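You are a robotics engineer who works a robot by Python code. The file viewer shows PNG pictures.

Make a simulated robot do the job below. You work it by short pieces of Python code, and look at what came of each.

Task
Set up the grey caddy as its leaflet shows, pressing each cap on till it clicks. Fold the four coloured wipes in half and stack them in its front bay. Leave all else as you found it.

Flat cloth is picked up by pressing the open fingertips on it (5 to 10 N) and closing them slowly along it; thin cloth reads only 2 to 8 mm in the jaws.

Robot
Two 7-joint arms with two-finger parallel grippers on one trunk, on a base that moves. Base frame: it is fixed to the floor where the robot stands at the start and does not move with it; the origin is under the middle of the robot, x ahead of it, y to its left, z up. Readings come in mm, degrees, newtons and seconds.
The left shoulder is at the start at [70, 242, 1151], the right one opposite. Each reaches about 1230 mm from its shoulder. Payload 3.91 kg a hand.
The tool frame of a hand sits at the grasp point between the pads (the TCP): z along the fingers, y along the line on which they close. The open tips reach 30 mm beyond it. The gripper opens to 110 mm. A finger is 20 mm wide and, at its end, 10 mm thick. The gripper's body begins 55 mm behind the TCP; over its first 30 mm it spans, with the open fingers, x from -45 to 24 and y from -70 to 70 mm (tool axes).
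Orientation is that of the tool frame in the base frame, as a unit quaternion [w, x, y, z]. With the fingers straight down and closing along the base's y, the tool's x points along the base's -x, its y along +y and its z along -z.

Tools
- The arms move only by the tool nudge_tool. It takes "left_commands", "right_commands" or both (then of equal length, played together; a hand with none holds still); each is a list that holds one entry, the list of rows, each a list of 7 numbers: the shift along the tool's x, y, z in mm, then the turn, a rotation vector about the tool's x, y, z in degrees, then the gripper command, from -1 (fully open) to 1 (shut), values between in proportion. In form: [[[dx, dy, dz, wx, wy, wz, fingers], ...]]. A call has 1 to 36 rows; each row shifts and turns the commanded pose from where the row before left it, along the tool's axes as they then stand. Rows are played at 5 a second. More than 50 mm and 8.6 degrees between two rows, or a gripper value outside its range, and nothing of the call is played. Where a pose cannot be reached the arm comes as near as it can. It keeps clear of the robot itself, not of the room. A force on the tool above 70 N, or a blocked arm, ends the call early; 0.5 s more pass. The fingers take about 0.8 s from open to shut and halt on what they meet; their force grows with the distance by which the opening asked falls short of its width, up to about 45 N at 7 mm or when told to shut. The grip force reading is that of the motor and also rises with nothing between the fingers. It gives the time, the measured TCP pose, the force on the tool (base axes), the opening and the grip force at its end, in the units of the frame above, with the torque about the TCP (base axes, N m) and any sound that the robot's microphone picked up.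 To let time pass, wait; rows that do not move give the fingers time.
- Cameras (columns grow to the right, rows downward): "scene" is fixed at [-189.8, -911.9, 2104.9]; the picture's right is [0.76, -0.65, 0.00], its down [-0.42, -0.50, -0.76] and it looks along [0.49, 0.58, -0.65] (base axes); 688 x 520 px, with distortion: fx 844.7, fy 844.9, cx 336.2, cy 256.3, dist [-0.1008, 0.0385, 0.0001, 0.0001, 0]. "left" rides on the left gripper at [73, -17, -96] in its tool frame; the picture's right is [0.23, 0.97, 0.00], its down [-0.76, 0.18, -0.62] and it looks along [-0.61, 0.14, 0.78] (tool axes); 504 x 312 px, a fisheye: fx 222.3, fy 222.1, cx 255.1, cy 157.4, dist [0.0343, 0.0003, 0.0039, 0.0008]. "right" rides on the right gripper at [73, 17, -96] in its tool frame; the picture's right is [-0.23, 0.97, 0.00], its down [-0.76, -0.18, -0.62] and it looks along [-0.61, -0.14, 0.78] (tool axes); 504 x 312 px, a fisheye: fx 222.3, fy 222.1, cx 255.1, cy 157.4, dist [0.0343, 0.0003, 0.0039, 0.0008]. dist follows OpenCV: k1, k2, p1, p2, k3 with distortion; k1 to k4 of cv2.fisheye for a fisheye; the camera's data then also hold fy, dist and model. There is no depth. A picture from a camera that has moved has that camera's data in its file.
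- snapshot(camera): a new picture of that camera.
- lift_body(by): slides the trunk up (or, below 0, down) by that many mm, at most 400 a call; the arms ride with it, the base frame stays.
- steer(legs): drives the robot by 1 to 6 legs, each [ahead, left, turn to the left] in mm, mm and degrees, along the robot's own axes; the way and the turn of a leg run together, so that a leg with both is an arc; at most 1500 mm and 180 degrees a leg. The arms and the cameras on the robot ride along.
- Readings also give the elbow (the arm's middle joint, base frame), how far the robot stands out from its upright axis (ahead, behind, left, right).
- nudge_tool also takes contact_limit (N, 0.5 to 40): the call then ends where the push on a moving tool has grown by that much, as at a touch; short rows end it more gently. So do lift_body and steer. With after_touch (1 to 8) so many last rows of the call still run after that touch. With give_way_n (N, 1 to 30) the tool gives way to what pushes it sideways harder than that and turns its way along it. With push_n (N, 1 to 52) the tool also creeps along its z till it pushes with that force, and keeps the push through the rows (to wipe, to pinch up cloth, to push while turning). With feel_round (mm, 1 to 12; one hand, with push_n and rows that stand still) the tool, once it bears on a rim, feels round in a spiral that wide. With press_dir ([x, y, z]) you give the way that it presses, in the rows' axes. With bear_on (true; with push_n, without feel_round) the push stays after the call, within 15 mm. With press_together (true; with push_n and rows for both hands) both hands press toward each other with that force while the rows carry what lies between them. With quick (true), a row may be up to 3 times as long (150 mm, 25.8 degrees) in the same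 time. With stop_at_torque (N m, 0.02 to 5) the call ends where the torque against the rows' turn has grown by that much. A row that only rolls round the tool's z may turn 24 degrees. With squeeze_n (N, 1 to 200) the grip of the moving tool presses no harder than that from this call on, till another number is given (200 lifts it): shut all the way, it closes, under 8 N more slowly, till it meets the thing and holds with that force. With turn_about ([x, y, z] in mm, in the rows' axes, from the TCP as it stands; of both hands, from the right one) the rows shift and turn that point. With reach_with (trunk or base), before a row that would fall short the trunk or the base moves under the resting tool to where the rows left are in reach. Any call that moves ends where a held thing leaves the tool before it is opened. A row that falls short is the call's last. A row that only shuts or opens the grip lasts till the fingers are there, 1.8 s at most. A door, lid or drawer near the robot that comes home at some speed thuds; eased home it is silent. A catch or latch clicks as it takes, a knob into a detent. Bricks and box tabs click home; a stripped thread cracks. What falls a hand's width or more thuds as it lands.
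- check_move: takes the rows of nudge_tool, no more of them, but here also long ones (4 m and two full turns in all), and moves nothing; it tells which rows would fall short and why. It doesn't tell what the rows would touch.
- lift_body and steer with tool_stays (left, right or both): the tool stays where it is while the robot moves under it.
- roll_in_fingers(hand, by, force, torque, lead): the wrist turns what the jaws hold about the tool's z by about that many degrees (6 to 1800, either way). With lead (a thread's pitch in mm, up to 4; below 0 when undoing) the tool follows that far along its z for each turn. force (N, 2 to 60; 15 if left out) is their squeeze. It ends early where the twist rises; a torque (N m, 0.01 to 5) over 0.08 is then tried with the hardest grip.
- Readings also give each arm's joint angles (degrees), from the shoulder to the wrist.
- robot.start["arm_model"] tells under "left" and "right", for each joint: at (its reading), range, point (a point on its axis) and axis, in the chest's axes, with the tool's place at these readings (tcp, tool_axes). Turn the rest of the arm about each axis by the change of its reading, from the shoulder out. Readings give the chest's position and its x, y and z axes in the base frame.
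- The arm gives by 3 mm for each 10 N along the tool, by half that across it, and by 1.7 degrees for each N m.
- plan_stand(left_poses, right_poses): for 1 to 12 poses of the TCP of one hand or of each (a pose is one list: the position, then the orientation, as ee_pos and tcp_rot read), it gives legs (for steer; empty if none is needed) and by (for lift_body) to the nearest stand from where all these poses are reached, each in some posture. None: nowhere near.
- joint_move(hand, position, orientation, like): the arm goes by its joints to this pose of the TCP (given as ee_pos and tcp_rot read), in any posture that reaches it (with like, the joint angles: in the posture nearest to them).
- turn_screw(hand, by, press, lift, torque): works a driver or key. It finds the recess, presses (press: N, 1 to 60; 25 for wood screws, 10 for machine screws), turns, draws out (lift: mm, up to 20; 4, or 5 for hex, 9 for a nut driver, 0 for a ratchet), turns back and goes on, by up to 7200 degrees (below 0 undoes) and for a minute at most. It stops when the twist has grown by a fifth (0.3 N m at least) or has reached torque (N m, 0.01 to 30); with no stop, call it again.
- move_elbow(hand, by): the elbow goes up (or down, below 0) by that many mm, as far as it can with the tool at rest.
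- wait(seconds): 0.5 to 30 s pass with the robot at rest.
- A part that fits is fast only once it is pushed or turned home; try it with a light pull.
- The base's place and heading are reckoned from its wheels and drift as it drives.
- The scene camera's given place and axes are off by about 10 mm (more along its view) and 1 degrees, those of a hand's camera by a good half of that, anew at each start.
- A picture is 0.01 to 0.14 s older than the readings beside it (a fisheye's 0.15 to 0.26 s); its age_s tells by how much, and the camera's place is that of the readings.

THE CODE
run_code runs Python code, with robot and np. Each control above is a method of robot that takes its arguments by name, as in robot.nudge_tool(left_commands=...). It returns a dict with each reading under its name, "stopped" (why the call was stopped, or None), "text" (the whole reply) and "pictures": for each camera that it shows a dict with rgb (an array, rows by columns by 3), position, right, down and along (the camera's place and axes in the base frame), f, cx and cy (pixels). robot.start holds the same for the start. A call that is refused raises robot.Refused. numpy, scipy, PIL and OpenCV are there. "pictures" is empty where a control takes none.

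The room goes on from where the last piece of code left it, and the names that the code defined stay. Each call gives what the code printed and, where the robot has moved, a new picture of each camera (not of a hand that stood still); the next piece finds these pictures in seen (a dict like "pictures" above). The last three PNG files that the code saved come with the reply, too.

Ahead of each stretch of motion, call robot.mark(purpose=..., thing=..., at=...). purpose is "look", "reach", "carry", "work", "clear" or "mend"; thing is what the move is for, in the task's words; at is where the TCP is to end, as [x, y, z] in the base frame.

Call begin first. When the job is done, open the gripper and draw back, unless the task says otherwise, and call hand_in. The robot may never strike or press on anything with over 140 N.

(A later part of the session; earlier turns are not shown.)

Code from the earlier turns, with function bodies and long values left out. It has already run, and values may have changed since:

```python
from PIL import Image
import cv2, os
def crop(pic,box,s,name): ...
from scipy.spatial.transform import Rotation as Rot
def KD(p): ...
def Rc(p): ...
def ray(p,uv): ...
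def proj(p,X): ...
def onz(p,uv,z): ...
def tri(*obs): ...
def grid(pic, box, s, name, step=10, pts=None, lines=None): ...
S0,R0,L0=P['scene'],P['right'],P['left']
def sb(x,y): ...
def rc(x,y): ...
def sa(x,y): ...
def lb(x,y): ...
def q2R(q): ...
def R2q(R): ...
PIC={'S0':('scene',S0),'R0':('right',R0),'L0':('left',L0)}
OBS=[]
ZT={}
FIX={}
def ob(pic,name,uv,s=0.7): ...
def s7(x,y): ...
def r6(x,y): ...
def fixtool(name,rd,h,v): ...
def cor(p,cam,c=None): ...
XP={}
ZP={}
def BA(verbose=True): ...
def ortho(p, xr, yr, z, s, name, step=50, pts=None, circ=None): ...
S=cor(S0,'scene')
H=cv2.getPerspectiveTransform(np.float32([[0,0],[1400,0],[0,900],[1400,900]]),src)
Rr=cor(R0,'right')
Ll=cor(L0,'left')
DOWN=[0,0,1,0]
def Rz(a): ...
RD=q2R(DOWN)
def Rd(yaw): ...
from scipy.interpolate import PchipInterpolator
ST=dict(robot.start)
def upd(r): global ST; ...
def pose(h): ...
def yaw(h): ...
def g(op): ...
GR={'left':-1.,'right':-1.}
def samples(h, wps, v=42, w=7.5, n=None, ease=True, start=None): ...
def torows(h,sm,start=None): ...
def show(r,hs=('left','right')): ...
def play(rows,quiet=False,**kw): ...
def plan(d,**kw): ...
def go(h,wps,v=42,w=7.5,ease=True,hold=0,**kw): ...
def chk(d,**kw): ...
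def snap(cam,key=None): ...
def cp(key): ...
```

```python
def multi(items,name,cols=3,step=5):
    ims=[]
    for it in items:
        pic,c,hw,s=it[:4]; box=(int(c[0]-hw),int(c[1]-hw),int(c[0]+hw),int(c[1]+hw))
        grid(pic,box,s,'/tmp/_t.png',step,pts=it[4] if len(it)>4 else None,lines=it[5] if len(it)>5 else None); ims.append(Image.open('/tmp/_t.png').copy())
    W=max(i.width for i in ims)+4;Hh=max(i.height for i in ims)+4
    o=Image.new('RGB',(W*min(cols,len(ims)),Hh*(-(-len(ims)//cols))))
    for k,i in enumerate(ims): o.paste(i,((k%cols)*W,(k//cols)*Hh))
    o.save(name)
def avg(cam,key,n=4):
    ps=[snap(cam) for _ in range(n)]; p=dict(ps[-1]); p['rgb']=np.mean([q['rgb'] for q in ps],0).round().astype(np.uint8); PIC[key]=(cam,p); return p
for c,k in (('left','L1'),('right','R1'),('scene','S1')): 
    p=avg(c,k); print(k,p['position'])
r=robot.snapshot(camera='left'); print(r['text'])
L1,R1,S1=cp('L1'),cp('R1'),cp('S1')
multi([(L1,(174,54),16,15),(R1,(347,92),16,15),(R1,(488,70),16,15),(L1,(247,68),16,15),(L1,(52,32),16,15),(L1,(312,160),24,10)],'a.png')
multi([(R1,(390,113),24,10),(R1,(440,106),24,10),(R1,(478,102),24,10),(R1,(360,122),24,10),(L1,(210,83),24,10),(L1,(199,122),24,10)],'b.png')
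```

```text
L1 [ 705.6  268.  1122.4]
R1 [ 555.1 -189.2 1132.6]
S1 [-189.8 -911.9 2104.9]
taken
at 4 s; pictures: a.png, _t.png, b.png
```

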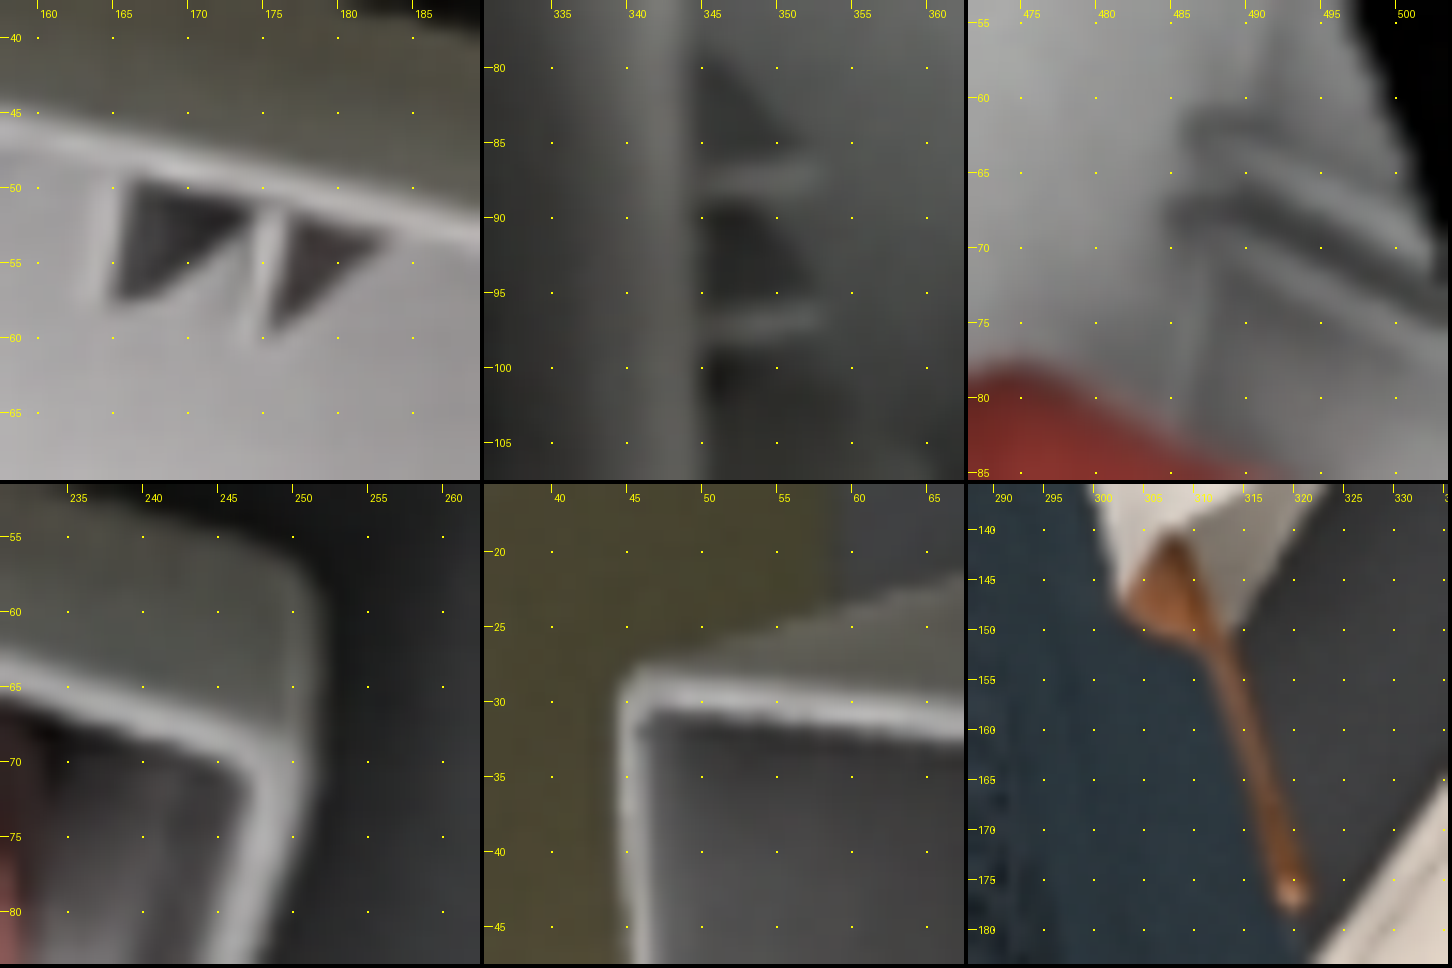

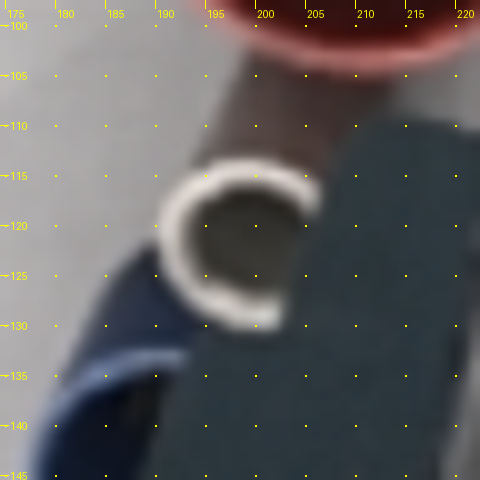

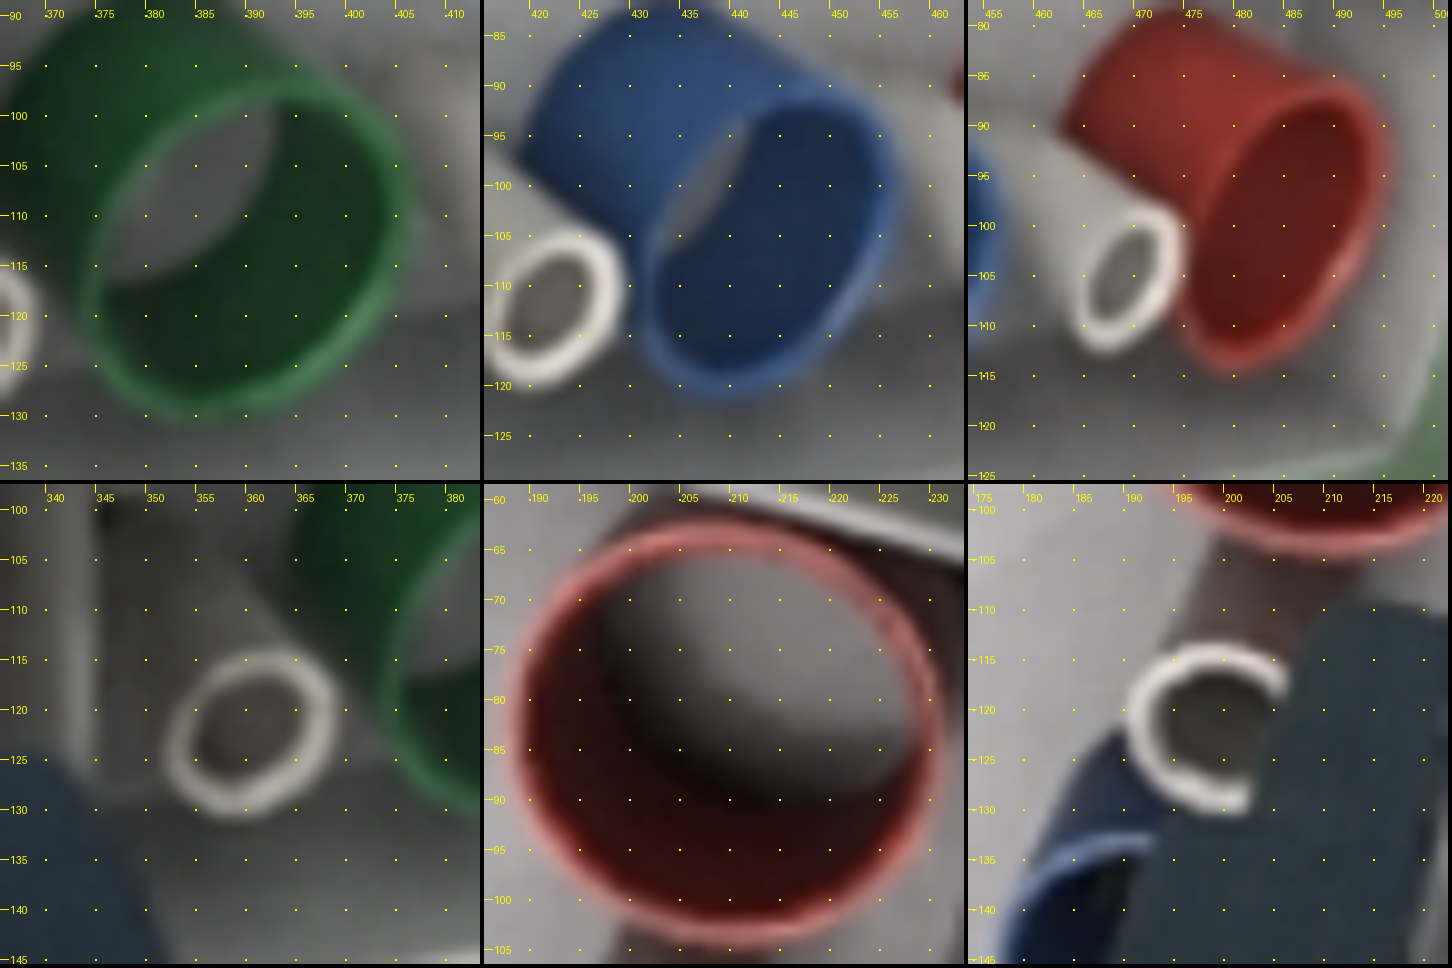

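```python
from scipy.ndimage import map_coordinates, gaussian_filter
from scipy.optimize import minimize
def multi(items,name,cols=3,step=5):
    ims=[]
    for it in items:
        pic,c,hw,s=it[:4]; box=(int(c[0]-hw),int(c[1]-hw),int(c[0]+hw),int(c[1]+hw))
        grid(pic,box,s,'/tmp/_t.bmp',step,pts=it[4] if len(it)>4 else None,lines=it[5] if len(it)>5 else None); ims.append(Image.open('/tmp/_t.bmp').copy())
    W=max(i.width for i in ims)+4;Hh=max(i.height for i in ims)+4
    o=Image.new('RGB',(W*min(cols,len(ims)),Hh*(-(-len(ims)//cols))))
    for k,i in enumerate(ims): o.paste(i,((k%cols)*W,(k//cols)*Hh))
    o.save(name)
def circ(c,r,z=None,n=48):
    t=np.linspace(0,2*np.pi,n+1); return np.c_[c[0]+r*np.cos(t),c[1]+r*np.sin(t),np.full(n+1,c[2] if z is None else z)]
def samp(img,uv): return map_coordinates(img,[uv[:,1],uv[:,0]],order=3,mode='nearest')
def ringfit(p,c,r,ch,w=2.5):
    a=p['rgb'].astype(float); img=np.log(20+(a.mean(2) if ch is None else a[...,ch]))
    def f(x):
        cc=[x[0],x[1],c[2]]; s=lambda rr: samp(img,proj(p,circ(cc,rr)[:-1]))
        return -np.mean(np.tanh(2*(2*s(x[2])-s(x[2]-w)-s(x[2]+w))))
    s=minimize(f,[c[0],c[1],r],method='Nelder-Mead',options=dict(initial_simplex=np.array([c[0],c[1],r])+np.r_[np.zeros((1,3)),np.diag([1,1,.5])],xatol=.02,fatol=1e-5))
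    return np.array([s.x[0],s.x[1],c[2]]),s.x[2]
def setob(pic,name,uv,s=0.5):
    OBS[:]=[o for o in OBS if not(o[0]==pic and o[1]==name)]; ob(pic,name,uv,s)
XP['ringR']=np.array([694.08,176.5,879.7]);XP['tubeA']=np.array([696.29,124.51,886.7]);ZT['ringR']='ringtop';ZT['tubeA']='tubetop'
CH={'ringR':0,'ringG':1,'ringB':2}
init={('R1','ringG'):(390,113.5),('R1','ringB'):(443.5,106),('R1','ringR'):(484.6,100),('R1','tubeA'):(469.3,105),('R1','tubeB'):(422.2,112.2),('R1','tubeC'):(360.5,122.4),('L1','ringR'):(209.5,83),('L1','tubeA'):(199,121.6),
 ('R0','ringG'):r6(792,146),('R0','ringB'):r6(1077,128),('R0','tubeC'):r6(638,170),('R0','tubeB'):r6(964,139),
 ('S1','ringG'):s7(336,699),('S1','ringB'):s7(103,535),('S1','ringR'):(312.6,283.7),('S1','tubeA'):(328,292),('S1','tubeB'):s7(217,598),('S0','tubeC'):s7(461,769)}
for (k,n),uv in init.items():
    p=cp(k); c,rr=ringfit(p,onz(p,uv,ZP[ZT[n]]),24.5 if n in CH else 10.3,CH.get(n),w=2.5 if k[0]!='S' else 3.2)
    print(k,n,c,round(rr,2),proj(p,c)-uv); setob(k,n,proj(p,c),0.3)
OBS[:]=[o for o in OBS if not(o[0]=='S0' and o[1] in('ringG','ringB','tubeB'))]
def l3(x,y): return (x/3-.5,y/3-.5)
def r4(x,y): return (130+x/4-.5,y/4-.5)
setob('L1','cadBL',(248.4,69.6));setob('L1','cadFL',(45.6,29.3));setob('S0','cadFL',sb(50,368));ZT['cadFL']='rim'
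setob('L1','boardFL',l3(786,298));setob('L1','boardBL',l3(994,369));setob('L1','divL',(319.9,175.6))
setob('R1','boardFR',r4(522,641));setob('R1','boardBR',r4(568,815));setob('R1','divRb',r4(646,776));setob('R1','tipR',r4(680,603));setob('R1','capR',r4(987,676));setob('R1','penA',r4(1391,746));setob('R1','penB',r4(1297,775))
setob('R1','tipG',r4(494,353));setob('S0','tipG',(412,373.3));ZT['tipG']=ZT['tipR']='tip'
setob('L1','g3',l3(812,110));setob('L0','g3',lb(340,101));ZT['g3']='table'
setob('L1','g4',l3(1245,310));setob('S0','g4',sa(1211,464));ZT['g4']='table'
setob('L1','y3',l3(705,93));setob('L0','y3',lb(327,20));ZT['y3']='table'
# finger tips at the new openings
def tips(pk,h,uvs,op,rd=None):
    rd=rd or ST
    for i,(v,uv) in enumerate(zip([(10,1),(-10,1),(10,-1),(-10,-1)],uvs)):
        if uv is not None: fixtool(f'{pk}f{i}',rd,h,(v[0],v[1]*op/2,30)); setob(pk,f'{pk}f{i}',uv,1.0)
BA()
for n in sorted(XP):
    if n not in FIX: print(n,XP[n])
```

```text
R1 ringG [705.89 -22.89 879.73] 24.61 [0.25 0.43]
R1 ringB [698.85  75.8  879.73] 24.34 [ 0.62 -0.22]
R1 ringR [692.08 174.12 879.73] 24.83 [0.08 0.26]
R1 tubeA [696.19 127.24 886.7 ] 10.69 [0.18 0.22]
R1 tubeB [703.03  27.9  886.7 ] 10.32 [ 0.14 -0.02]
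R1 tubeC [710.45 -70.98 886.7 ] 10.45 [0.15 0.01]
L1 ringR [691.97 172.71 879.73] 25.13 [-0.19  1.21]
L1 tubeA [693.95 123.59 886.7 ] 9.61 [-0.19 -0.06]
R0 ringG [705.77 -23.77 879.73] 24.57 [-0.2   0.14]
R0 ringB [698.8   74.42 879.73] 24.29 [-0.05 -0.05]
R0 tubeC [709.63 -71.18 886.7 ] 10.68 [0.42 0.26]
R0 tubeB [702.49  27.05 886.7 ] 10.72 [0.26 0.18]
S1 ringG [705.01 -23.76 879.73] 24.61 [0.01 0.36]
S1 ringB [697.8   73.77 879.73] 24.35 [-0.15  0.34]
S1 ringR [690.94 171.38 879.73] 24.42 [0.01 0.34]
S1 tubeA [694.93 123.4  886.7 ] 10.81 [0.1  0.29]
S1 tubeB [702.21  25.9  886.7 ] 10.25 [0.16 0.09]
S0 tubeC [709.25 -72.07 886.7 ] 10.44 [-0.1  -0.09]
S0 rms 0.35 []
L0 rms 0.36 []
R0 rms 0.44 []
R1 rms 0.18 []
L1 rms 0.18 []
S1 rms 0.13 []
{'scene': array([ -2.06, -10.33,   3.82,   1.11,   0.81,  -0.48]), 'left': array([ 2.67, -2.19, -5.71, -0.21,  0.06,  0.38]), 'right': array([ 4.92, -1.34,  8.02,  0.45, -0.12, -0.46])}
{'board': np.float64(844.2), 'captop': np.float64(873.8), 'divtop': np.float64(924.4), 'pentop': np.float64(960.8), 'rim': np.float64(892.4), 'ringtop': np.float64(878.8), 'table': np.float64(839.1), 'tubetop': np.float64(887.2), 'tip': np.float64(945.4)}
sd [[4.87 5.04 3.69 0.16 0.15 0.12]
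 [0.65 0.7  0.84 0.2  0.17 0.09]
 [0.58 0.55 0.77 0.14 0.15 0.08]]
b [683.65 518.05 839.13]
b2 [660.98 766.93 839.13]
boardBL [873.02 171.01 844.17]
boardBR [ 895.18 -208.63  844.25]
boardFL [762.92 164.22 844.23]
boardFR [ 784.56 -215.28  844.17]
cadBL [726.85 208.85 892.52]
cadBR [749.21 -93.31 892.39]
cadFL [463.04 190.09 892.44]
capB [826.11 -76.07 873.79]
capR [809.15 -24.99 873.74]
divL [857.14 129.55 924.37]
divR [ 874.91 -168.76  924.34]
divRb [ 874.2  -168.78  844.38]
g [716.47 493.36 839.14]
g2 [967.39 512.36 839.1 ]
g3 [739.26 245.6  839.11]
g4 [990.54 265.98 839.18]
p [712.29 525.21 839.12]
p2 [707.23 775.19 839.13]
p3 [964.08 526.93 839.1 ]
penA [798.72 132.24 960.9 ]
penB [801.79  77.65 960.72]
penC [806.74  23.01 960.79]
ringB [697.83  74.67 878.84]
ringG [704.75 -23.52 878.86]
ringR [691.5  172.5  878.83]
tipG [ 625.35 -198.48  945.58]
tipR [ 698.29 -162.68  945.18]
tubeA [694.03 123.88 887.23]
tubeB [701.28  25.87 887.19]
tubeC [708.39 -72.11 887.23]
y [686.6  485.06 839.12]
y3 [695.96 235.96 839.  ]
at 4 s; pictures: none, as the robot has not moved
```

```python
def omulti(items,name,cols=3,step=5,gain=True):
    ims=[]
    for it in items:
        p,c,hw,s=it[:4]
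        ortho(p,(c[0]-hw,c[0]+hw),(c[1]-hw,c[1]+hw),c[2],s,'/tmp/_t.bmp',step,circ=it[4] if len(it)>4 else None); ims.append(Image.open('/tmp/_t.bmp').copy())
    W=max(i.width for i in ims)+4;Hh=max(i.height for i in ims)+4
    o=Image.new('RGB',(W*min(cols,len(ims)),Hh*(-(-len(ims)//cols))))
    for k,i in enumerate(ims): o.paste(i,((k%cols)*W,(k//cols)*Hh))
    o.save(name)
L1,R1,S1,L0c,R0c,S0c=[cp(k) for k in('L1','R1','S1','L0','R0','S0')]
omulti([(L1,(645,198,892.4),20,11),(S1,(645,198,892.4),20,11),(R1,(645,198,892.4),20,11),(R1,(667,-95,892.4),20,11),(S1,(667,-95,892.4),20,11),(R0c,(680,-95,892.4),20,11)],'a.png')
omulti([(L1,(857,130,924.4),20,11),(L0c,(857,130,924.4),20,11),(R0c,(857,130,924.4),20,11),(R0c,(875,-168,924.4),20,11),(S0c,(875,-168,924.4),20,11),(S0c,(857,130,924.4),20,11)],'b.png')
```

```text
at 4 s; pictures: a.png, b.png
```

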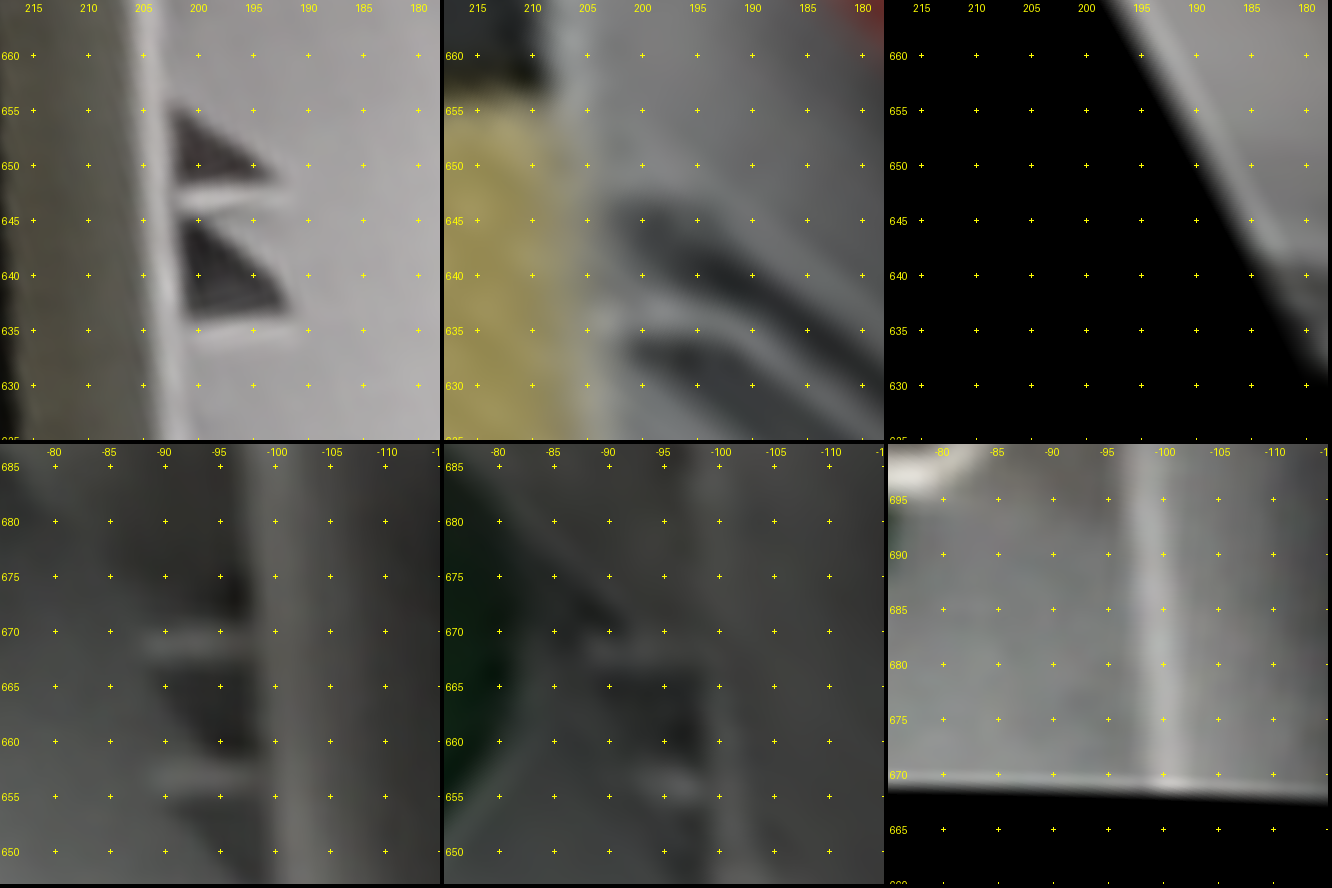

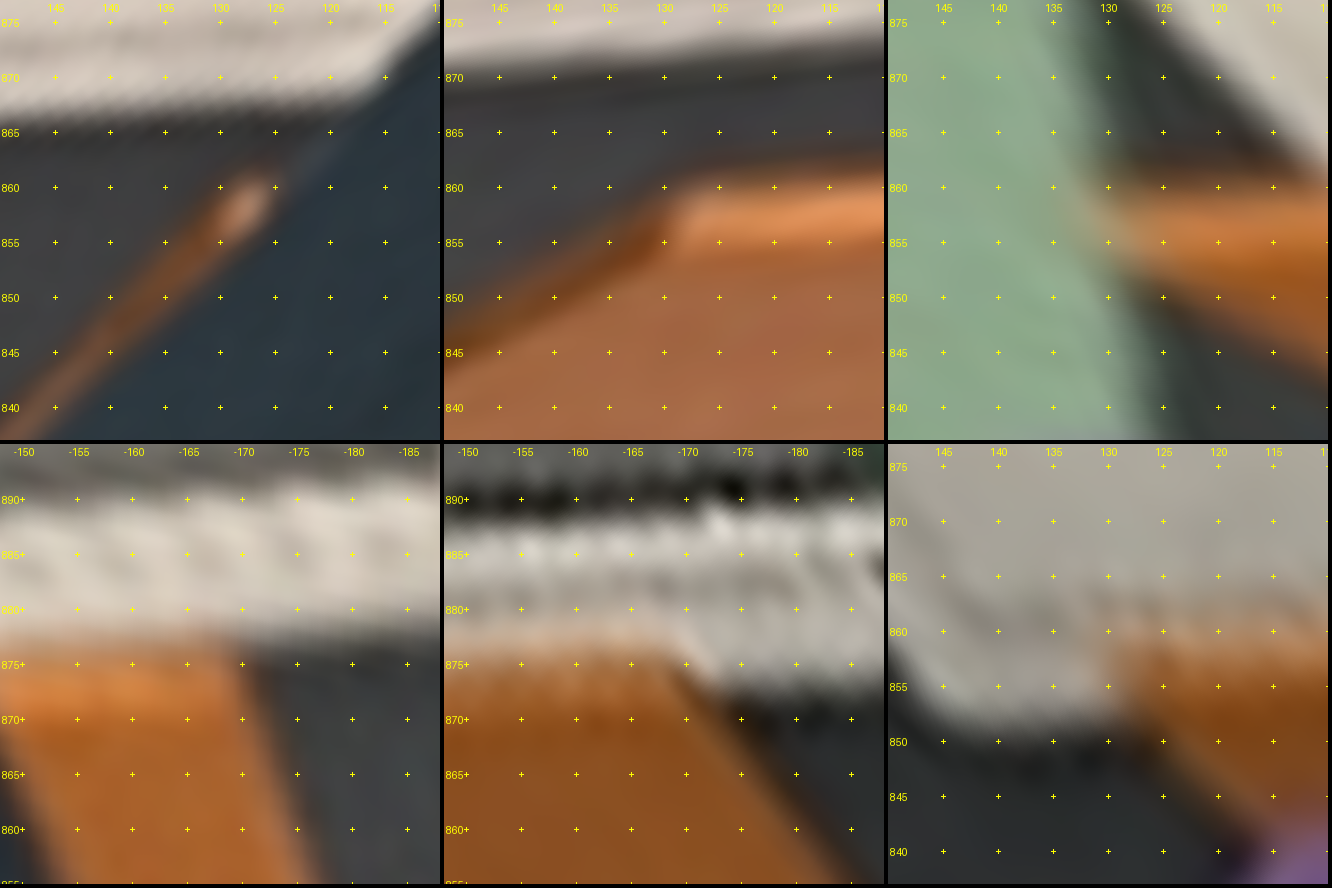

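```python
robot.mark(purpose='reach',thing='divider of the caddy',at=[866,-20,922])
r=go('left',[((845,15,1012),-86.8,g(36)),((865.6,-20,970),-86.8),((865.6,-20,921),-86.8)])
avg('left','L2')
p=cp('L2'); 
grid(p,(60,0,460,230),3,'a.png',20,pts=[XP[n] for n in XP if n not in FIX])
```

```text
t 6.7 stopped: None
  left [866.6 -20.7 921.2] yaw -86.6 tilt [-0.1  0.1] F [0.0, 0.1, 0.0] T [-0.03, 0.0, -0.01] op 36.0 gf 0.2 elb [583.0, 399.0, 1072.0] q [80.5, 20.6, -79.1, 83.1, 79.8, -96.0, -25.5]
  > left joints allow a turn about the tool's z of: [140.0, -200.0]
at 7 s; pictures: scene, left, a.png
```

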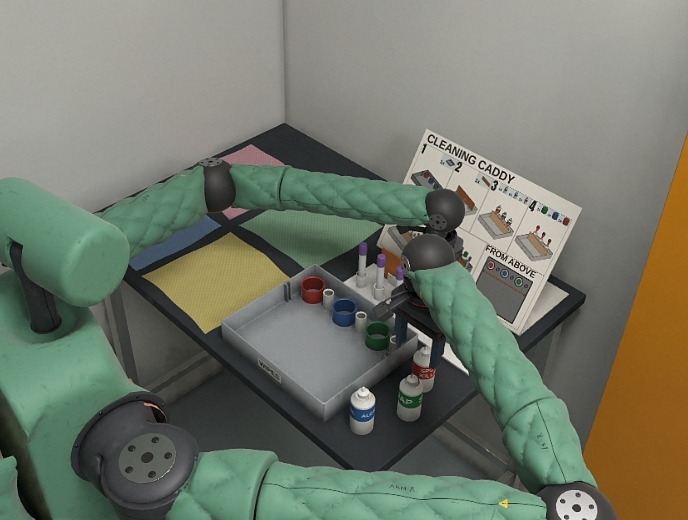

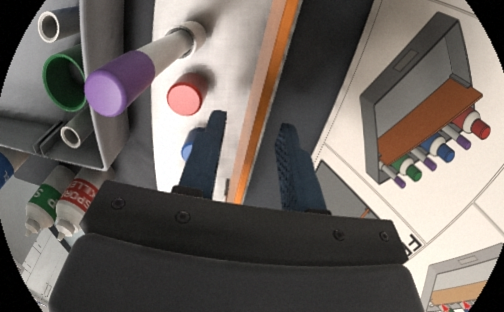

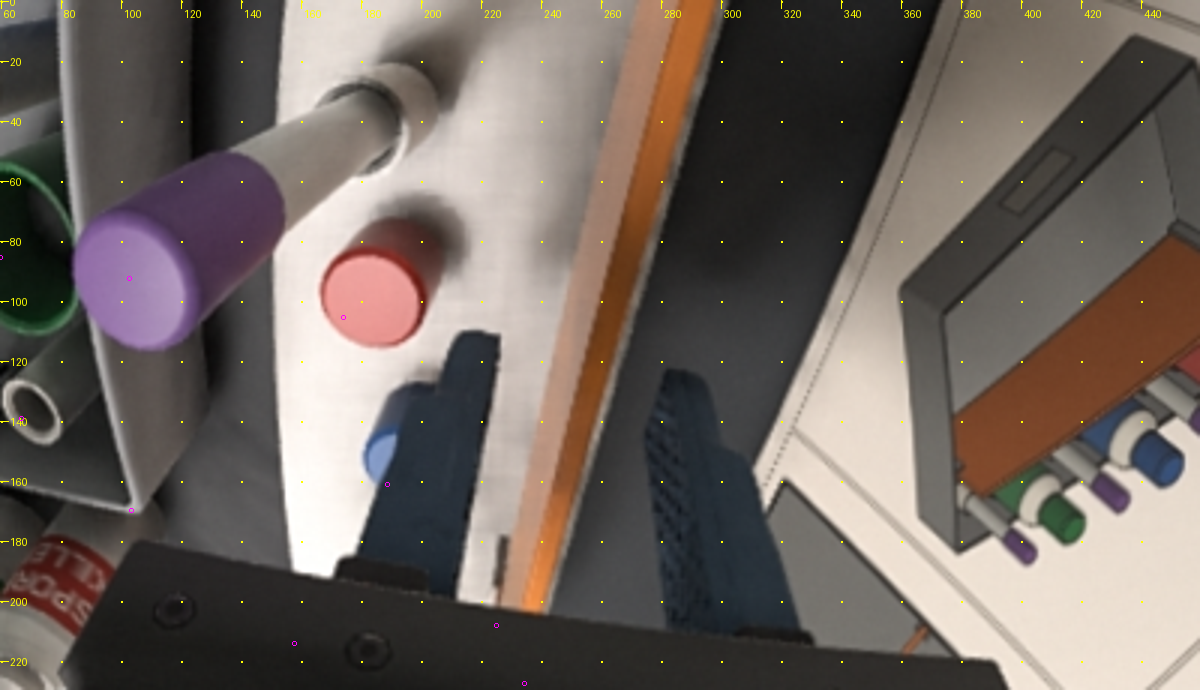

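```python
setob('L2','capR',(183.7,99.3));setob('L2','cadBR',(104.4,169.6));setob('L2','penC',(104.5,94.5),0.7)
p=cp('L2'); c,rr=ringfit(p,onz(p,(70,136.5),887.2),10.4,None); setob('L2','tubeC',proj(p,c),0.3); print(c,rr)
BA()
print({n:XP[n] for n in('capR','capB','penC','divL','divR','cadBR','tubeC')})
def grip(h,val,n=1,**kw): return play({h:[[0,0,0,0,0,0,float(val)]]*n},**kw)
r=grip('left',1)
GP=pose('left'); avg('left','L3',2)
robot.mark(purpose='carry',thing='divider of the caddy',at=[652,52,920])
p0=GP[0]
r=go('left',[(p0+[0,0,45],None)],v=20,contact_limit=15)
```

```text
[713.07 -68.91 887.2 ] 10.481521754319946
S0 rms 0.37 []
L0 rms 0.37 []
R0 rms 0.49 []
R1 rms 0.2 []
L1 rms 0.2 []
S1 rms 0.11 []
L2 rms 0.11 []
{'scene': array([-2.88, -8.35,  2.05,  1.17,  0.85, -0.52]), 'left': array([ 2.62, -2.34, -6.41, -0.33,  0.08,  0.38]), 'right': array([ 5.03, -1.65,  8.64,  0.36, -0.13, -0.47])}
{'board': np.float64(843.8), 'captop': np.float64(867.8), 'divtop': np.float64(924.3), 'pentop': np.float64(960.7), 'rim': np.float64(892.2), 'ringtop': np.float64(878.3), 'table': np.float64(839.0), 'tubetop': np.float64(885.9), 'tip': np.float64(944.4)}
sd [[4.76 4.92 3.55 0.15 0.15 0.12]
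 [0.61 0.58 0.75 0.16 0.15 0.09]
 [0.56 0.54 0.74 0.14 0.15 0.08]]
{'capR': array([814.42, -21.45, 867.76]), 'capB': array([830.03, -73.28, 867.84]), 'penC': array([806.87,  22.39, 960.66]), 'divL': array([857.66, 129.07, 924.32]), 'divR': array([ 875.19, -169.1 ,  924.27]), 'cadBR': array([749.62, -93.59, 892.09]), 'tubeC': array([709.85, -71.4 , 885.06])}
t 7.4 stopped: None
  left [866.6 -20.4 921.6] yaw -86.6 tilt [ 0.  -0.2] F [0.1, 0.2, 0.1] T [-0.09, 0.01, 0.0] op 4.5 gf 44.8 elb [583.0, 400.0, 1072.0] q [80.5, 20.7, -79.0, 83.2, 79.8, -95.9, -25.5]
  > left_mean force: [0.0, -0.01, 0.02]
  > right_mean force: [0.06, 0.07, 0.37]
  > left joints allow a turn about the tool's z of: [140.0, -200.0]
t 9.9 stopped: None
  left [867.1 -20.4 967. ] yaw -86.6 tilt [0. 0.] F [0.1, 0.0, -1.2] T [-0.01, 0.02, 0.0] op 4.5 gf 44.6 elb [586.0, 399.0, 1097.0] q [83.1, 20.6, -78.0, 83.3, 81.9, -98.2, -25.2]
  > left joints allow a turn about the tool's z of: [140.0, -200.0]
at 10 s; pictures: scene, left
```

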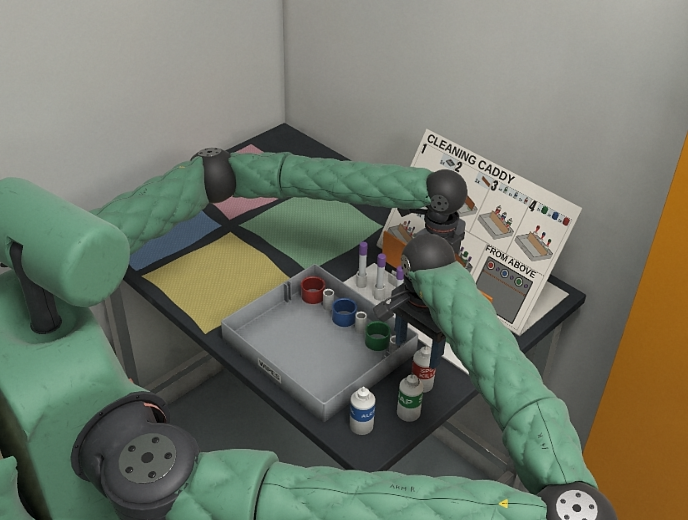

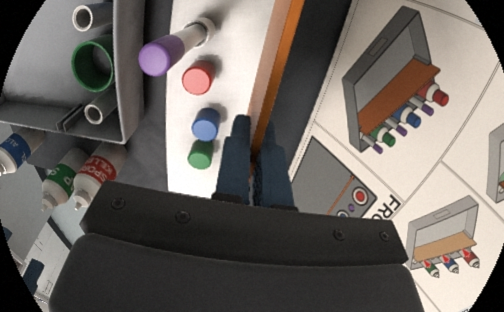

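```python
avg('left','L4',3)
r=go('left',[((864,-10,1035),-86.5),((815,30,1064),-86),((760,49,1060),-85.8),((680,51.5,1015),-85.7),((652,51.5,980),-85.7)],v=36)
for c,k in (('left','L5'),('right','R5'),('scene','S5')): avg(c,k)
grid(cp('L5'),(60,0,460,230),3,'a.png',20)
grid(cp('R5'),(280,0,504,230),5,'b.png',20)
grid(cp('S5'),(240,200,440,400),5,'c.png',20)
```

```text
t 12.5 stopped: None
  left [651.6  51.6 979.2] yaw -86.0 tilt [0.1 0.1] F [0.1, 0.0, -1.0] T [-0.01, 0.01, 0.0] op 4.5 gf 44.6 elb [525.0, 535.0, 1110.0] q [84.2, 36.6, -80.3, 117.9, 88.1, -97.6, -5.3]
  > left joints allow a turn about the tool's z of: [160.0, -180.0]
at 12 s; pictures: scene, left, a.png, b.png, c.png
```

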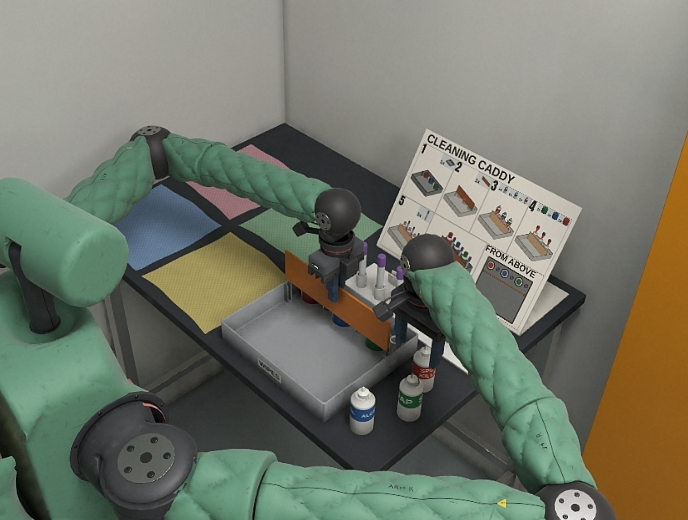

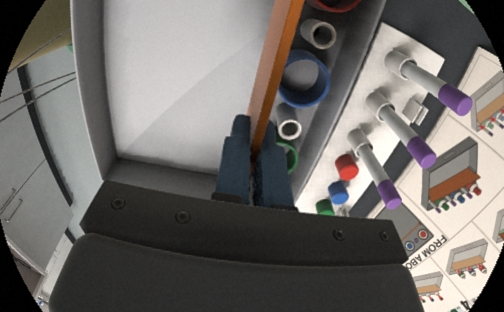

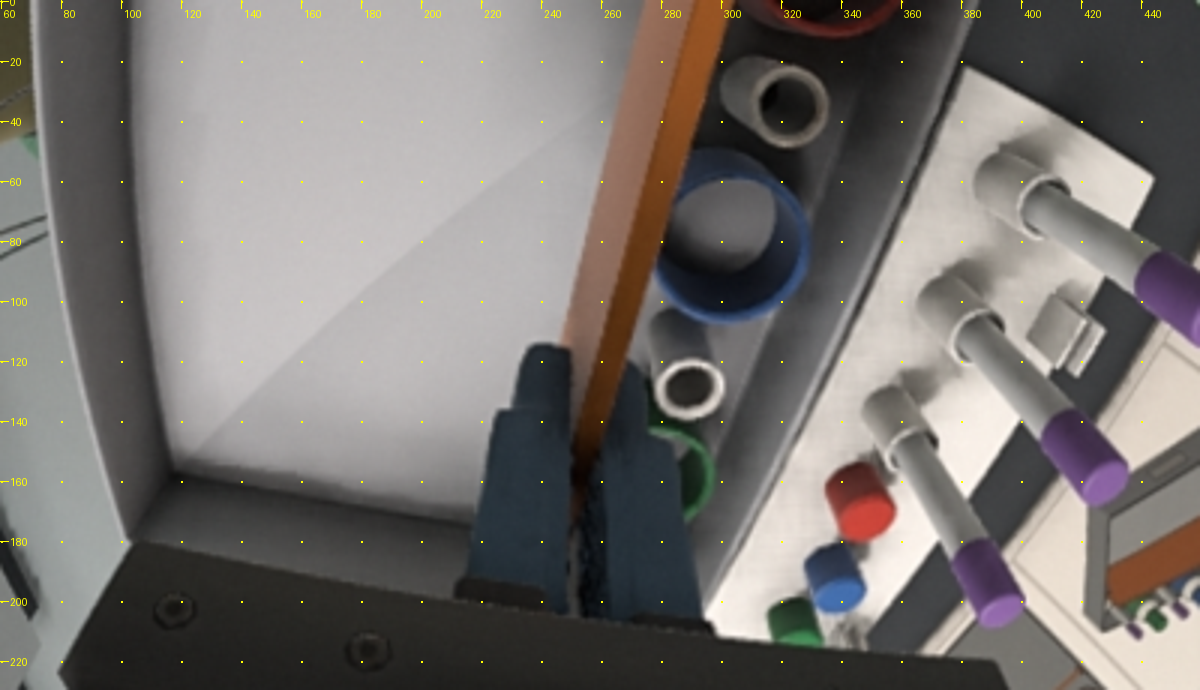

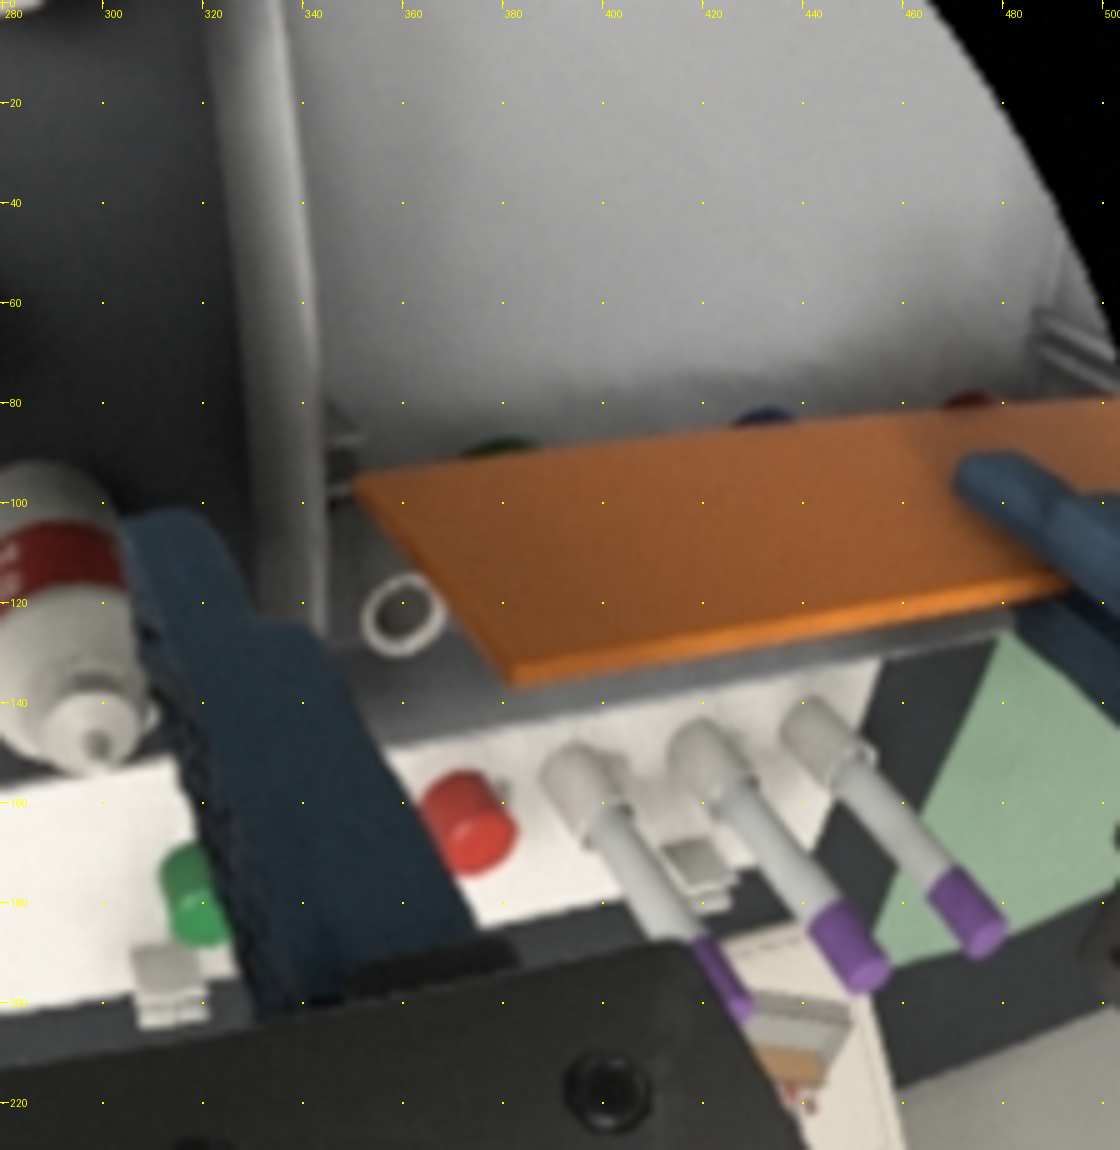

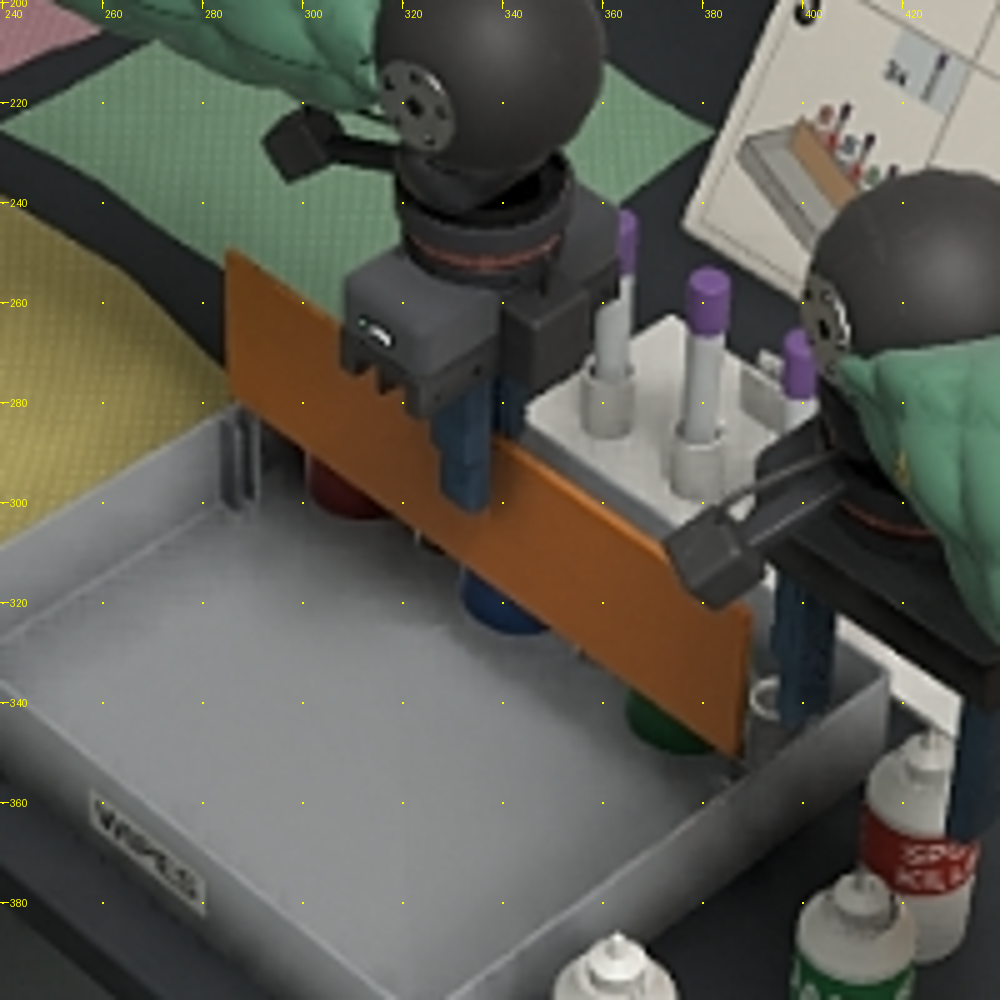

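```python
def l3b(x,y): return (60+x/3-.5,y/3-.5)
for (k,n),uv in {('L5','tubeA'):l3b(790,105),('L5','tubeB'):l3b(690,388),('L5','ringB'):l3b(730,249),('L4','ringG'):(93,65),('L4','tubeC'):(94,113.5),('L4','tubeB'):(85,16.5)}.items():
    p=cp(k); c,rr=ringfit(p,onz(p,uv,ZP[ZT[n]]),24.5 if n in CH else 10.3,CH.get(n))
    print(k,n,c,round(rr,2),proj(p,c)-uv); setob(k,n,proj(p,c),0.3)
setob('L5','boardFL',l3b(965,67));setob('L5','boardBL',l3b(1155,178));setob('L5','capR',l3b(865,516));setob('L5','capB',l3b(838,592));setob('L5','penB',l3b(1104,482));setob('L5','penC',l3b(1000,610))
BA()
R5,S5,L5=cp('R5'),cp('S5'),cp('L5')
zb=979.2-77.8
omulti([(R5,(663,-95,zb),20,11),(R5,(663,-95,zb+80.5),20,11),(R5,(663,-95,892.2),20,11),(S5,(663,-95,zb),20,11),(S5,(641,198,zb),20,11),(cp('L1'),(641,198,892.2),20,11)],'a.png')
multi([(cp('L4'),(200,115),60,8),(cp('L4'),(160,55),30,16),(cp('L5'),(440,110),60,8)],'b.png',2,10)
```

```text
L5 tubeA [694.15 123.85 885.86] 10.25 [-0.08  0.64]
L5 tubeB [700.65  25.78 885.86] 10.46 [-0.21  0.78]
L5 ringB [697.73  73.33 878.31] 23.98 [0.44 2.07]
L4 ringG [706.31 -29.1  878.31] 29.73 [-1.6   7.58]
L4 tubeC [708.39 -72.8  885.86] 10.81 [-1.34  0.62]
L4 tubeB [701.82  25.11 885.86] 10.39 [-3.3   2.15]
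S0 rms 0.44 [('capB', [-0.4, 1.5])]
L0 rms 0.42 []
R0 rms 0.53 [('rightf1', [0.6, 1.6])]
R1 rms 0.3 []
L1 rms 0.28 []
S1 rms 0.26 []
L2 rms 0.43 []
L5 rms 0.35 []
L4 rms 1.47 [('ringG', [-1.0, -3.3])]
{'scene': array([-1.2 , -6.08,  0.45,  1.23,  0.79, -0.49]), 'left': array([ 2.58, -2.17, -7.01, -0.29,  0.11,  0.43]), 'right': array([ 4.71, -1.52,  8.64,  0.43, -0.18, -0.51])}
{'board': np.float64(844.0), 'captop': np.float64(866.1), 'divtop': np.float64(924.1), 'pentop': np.float64(960.3), 'rim': np.float64(891.9), 'ringtop': np.float64(878.3), 'table': np.float64(839.4), 'tubetop': np.float64(885.7), 'tip': np.float64(944.1)}
sd [[4.49 4.72 3.52 0.15 0.14 0.11]
 [0.53 0.49 0.69 0.12 0.1  0.06]
 [0.56 0.54 0.74 0.13 0.15 0.07]]
at 12 s; pictures: a.png, b.png
```

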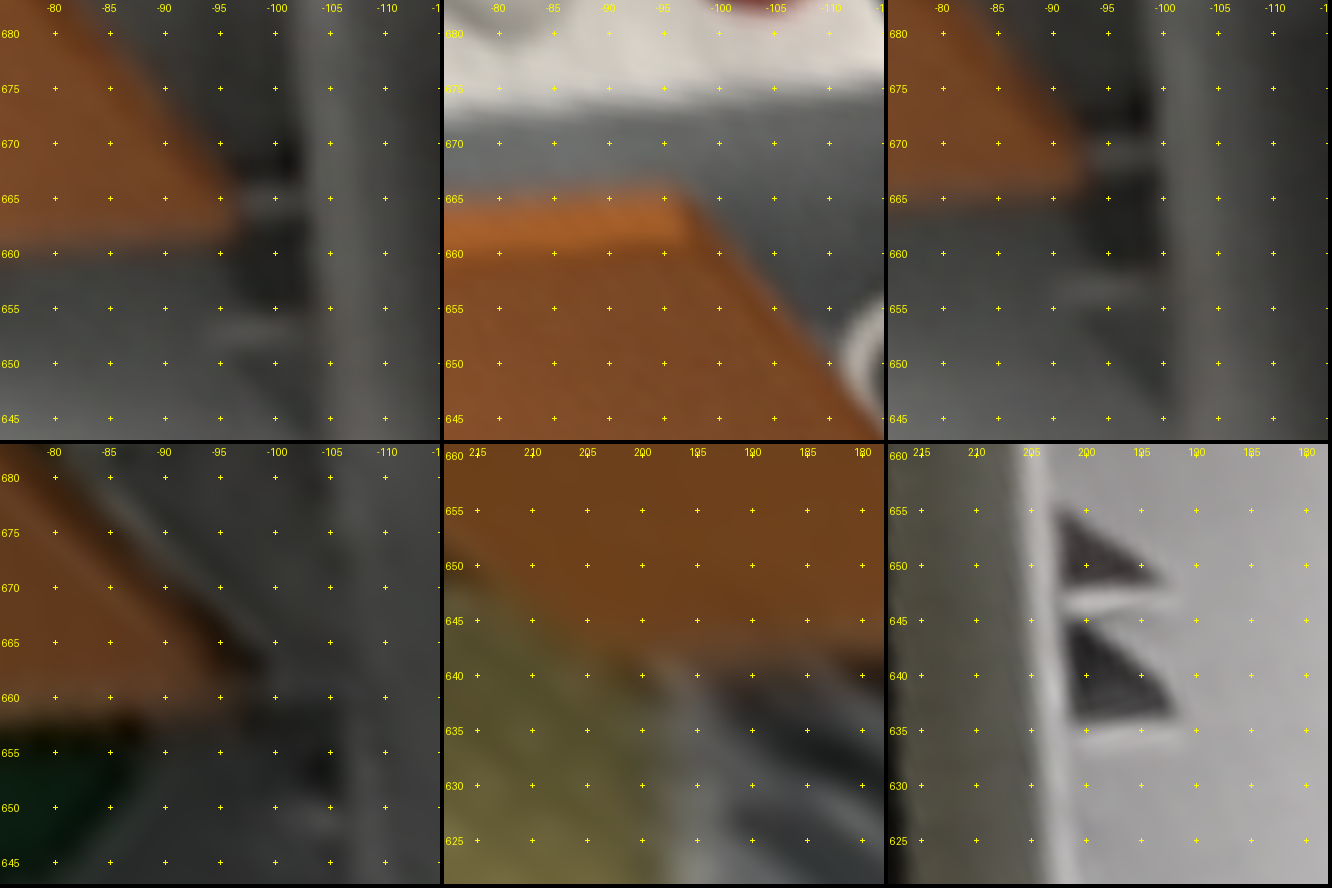

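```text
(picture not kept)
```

```python
OBS[:]=[o for o in OBS if not(o[0]=='L4' and o[1]=='ringG') and not (o[0]=='L5' and o[1]=='ringB')]
setob('L4','capR',(195.5,80.8));setob('L4','capB',(203.8,129.8));setob('L4','capG',(198.7,160.5));setob('S0','capG',s7(854,700));ZT['capG']='captop';setob('L4','penC',(152.3,60.5));setob('L5','penA',(464.3,106.4));setob('L5','penB',(427.8,160.7))
BA(False)
r=go('left',[((651.6,51.3,965),-85.8),((651.6,51.3,916),-85.8)],v=10,ease=False,contact_limit=8)
```

```text
t 14.2 stopped: stopped in row 4 (left hand): the force on the tool changed by as much as was asked; the commanded pose now lies on the row's line, as far along as the tool got
  left [651.5  51.7 960.1] yaw -85.7 tilt [-0.1  1.5] F [0.0, -0.1, -1.2] T [0.0, 0.01, -0.01] op 4.5 gf 45.7 elb [526.0, 532.0, 1102.0] q [83.2, 36.1, -81.5, 117.6, 86.6, -98.0, -4.9]
  > left joints allow a turn about the tool's z of: [160.0, -180.0]
  > stopped in row 4 (left hand): the force on the tool changed by as much as was asked; the commanded pose now lies on the row's line, as far along as the tool got
at 14 s; pictures: scene, left
```

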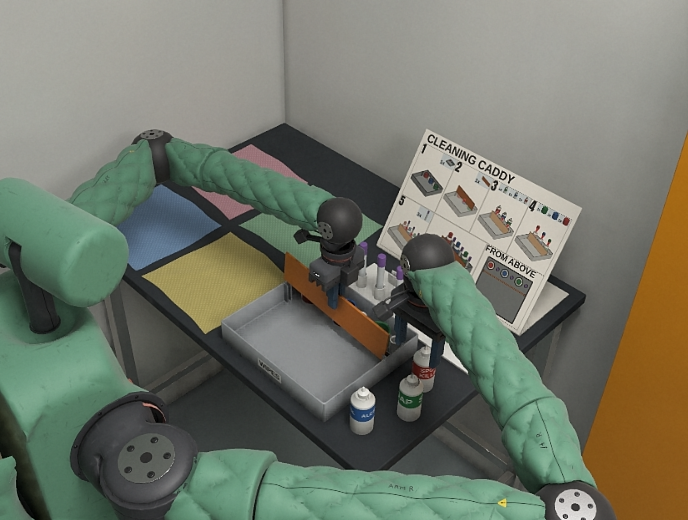

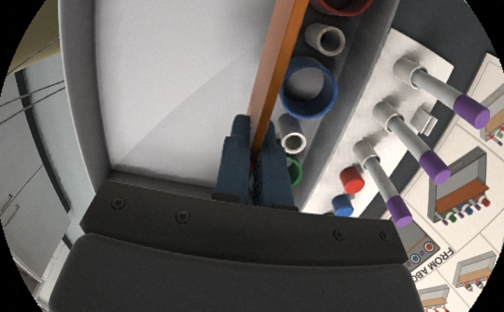

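```python
for c,k in (('left','L6'),('right','R6'),('scene','S6')): avg(c,k,6)
def gam(p,gm=0.6):
    q=dict(p); q['rgb']=np.clip(255*(p['rgb']/255.)**gm,0,255).astype(np.uint8); return q
multi([(gam(cp('S5')),(290,275),32,8),(gam(cp('S6')),(290,275),32,8),(gam(cp('S6')),(382,345),32,8),(gam(cp('R5')),(365,105),35,7),(gam(cp('R6')),(365,105),35,7),(gam(cp('R6')),(470,85),33,7)],'a.png',3,10)
```

```text
at 14 s; pictures: a.png
```

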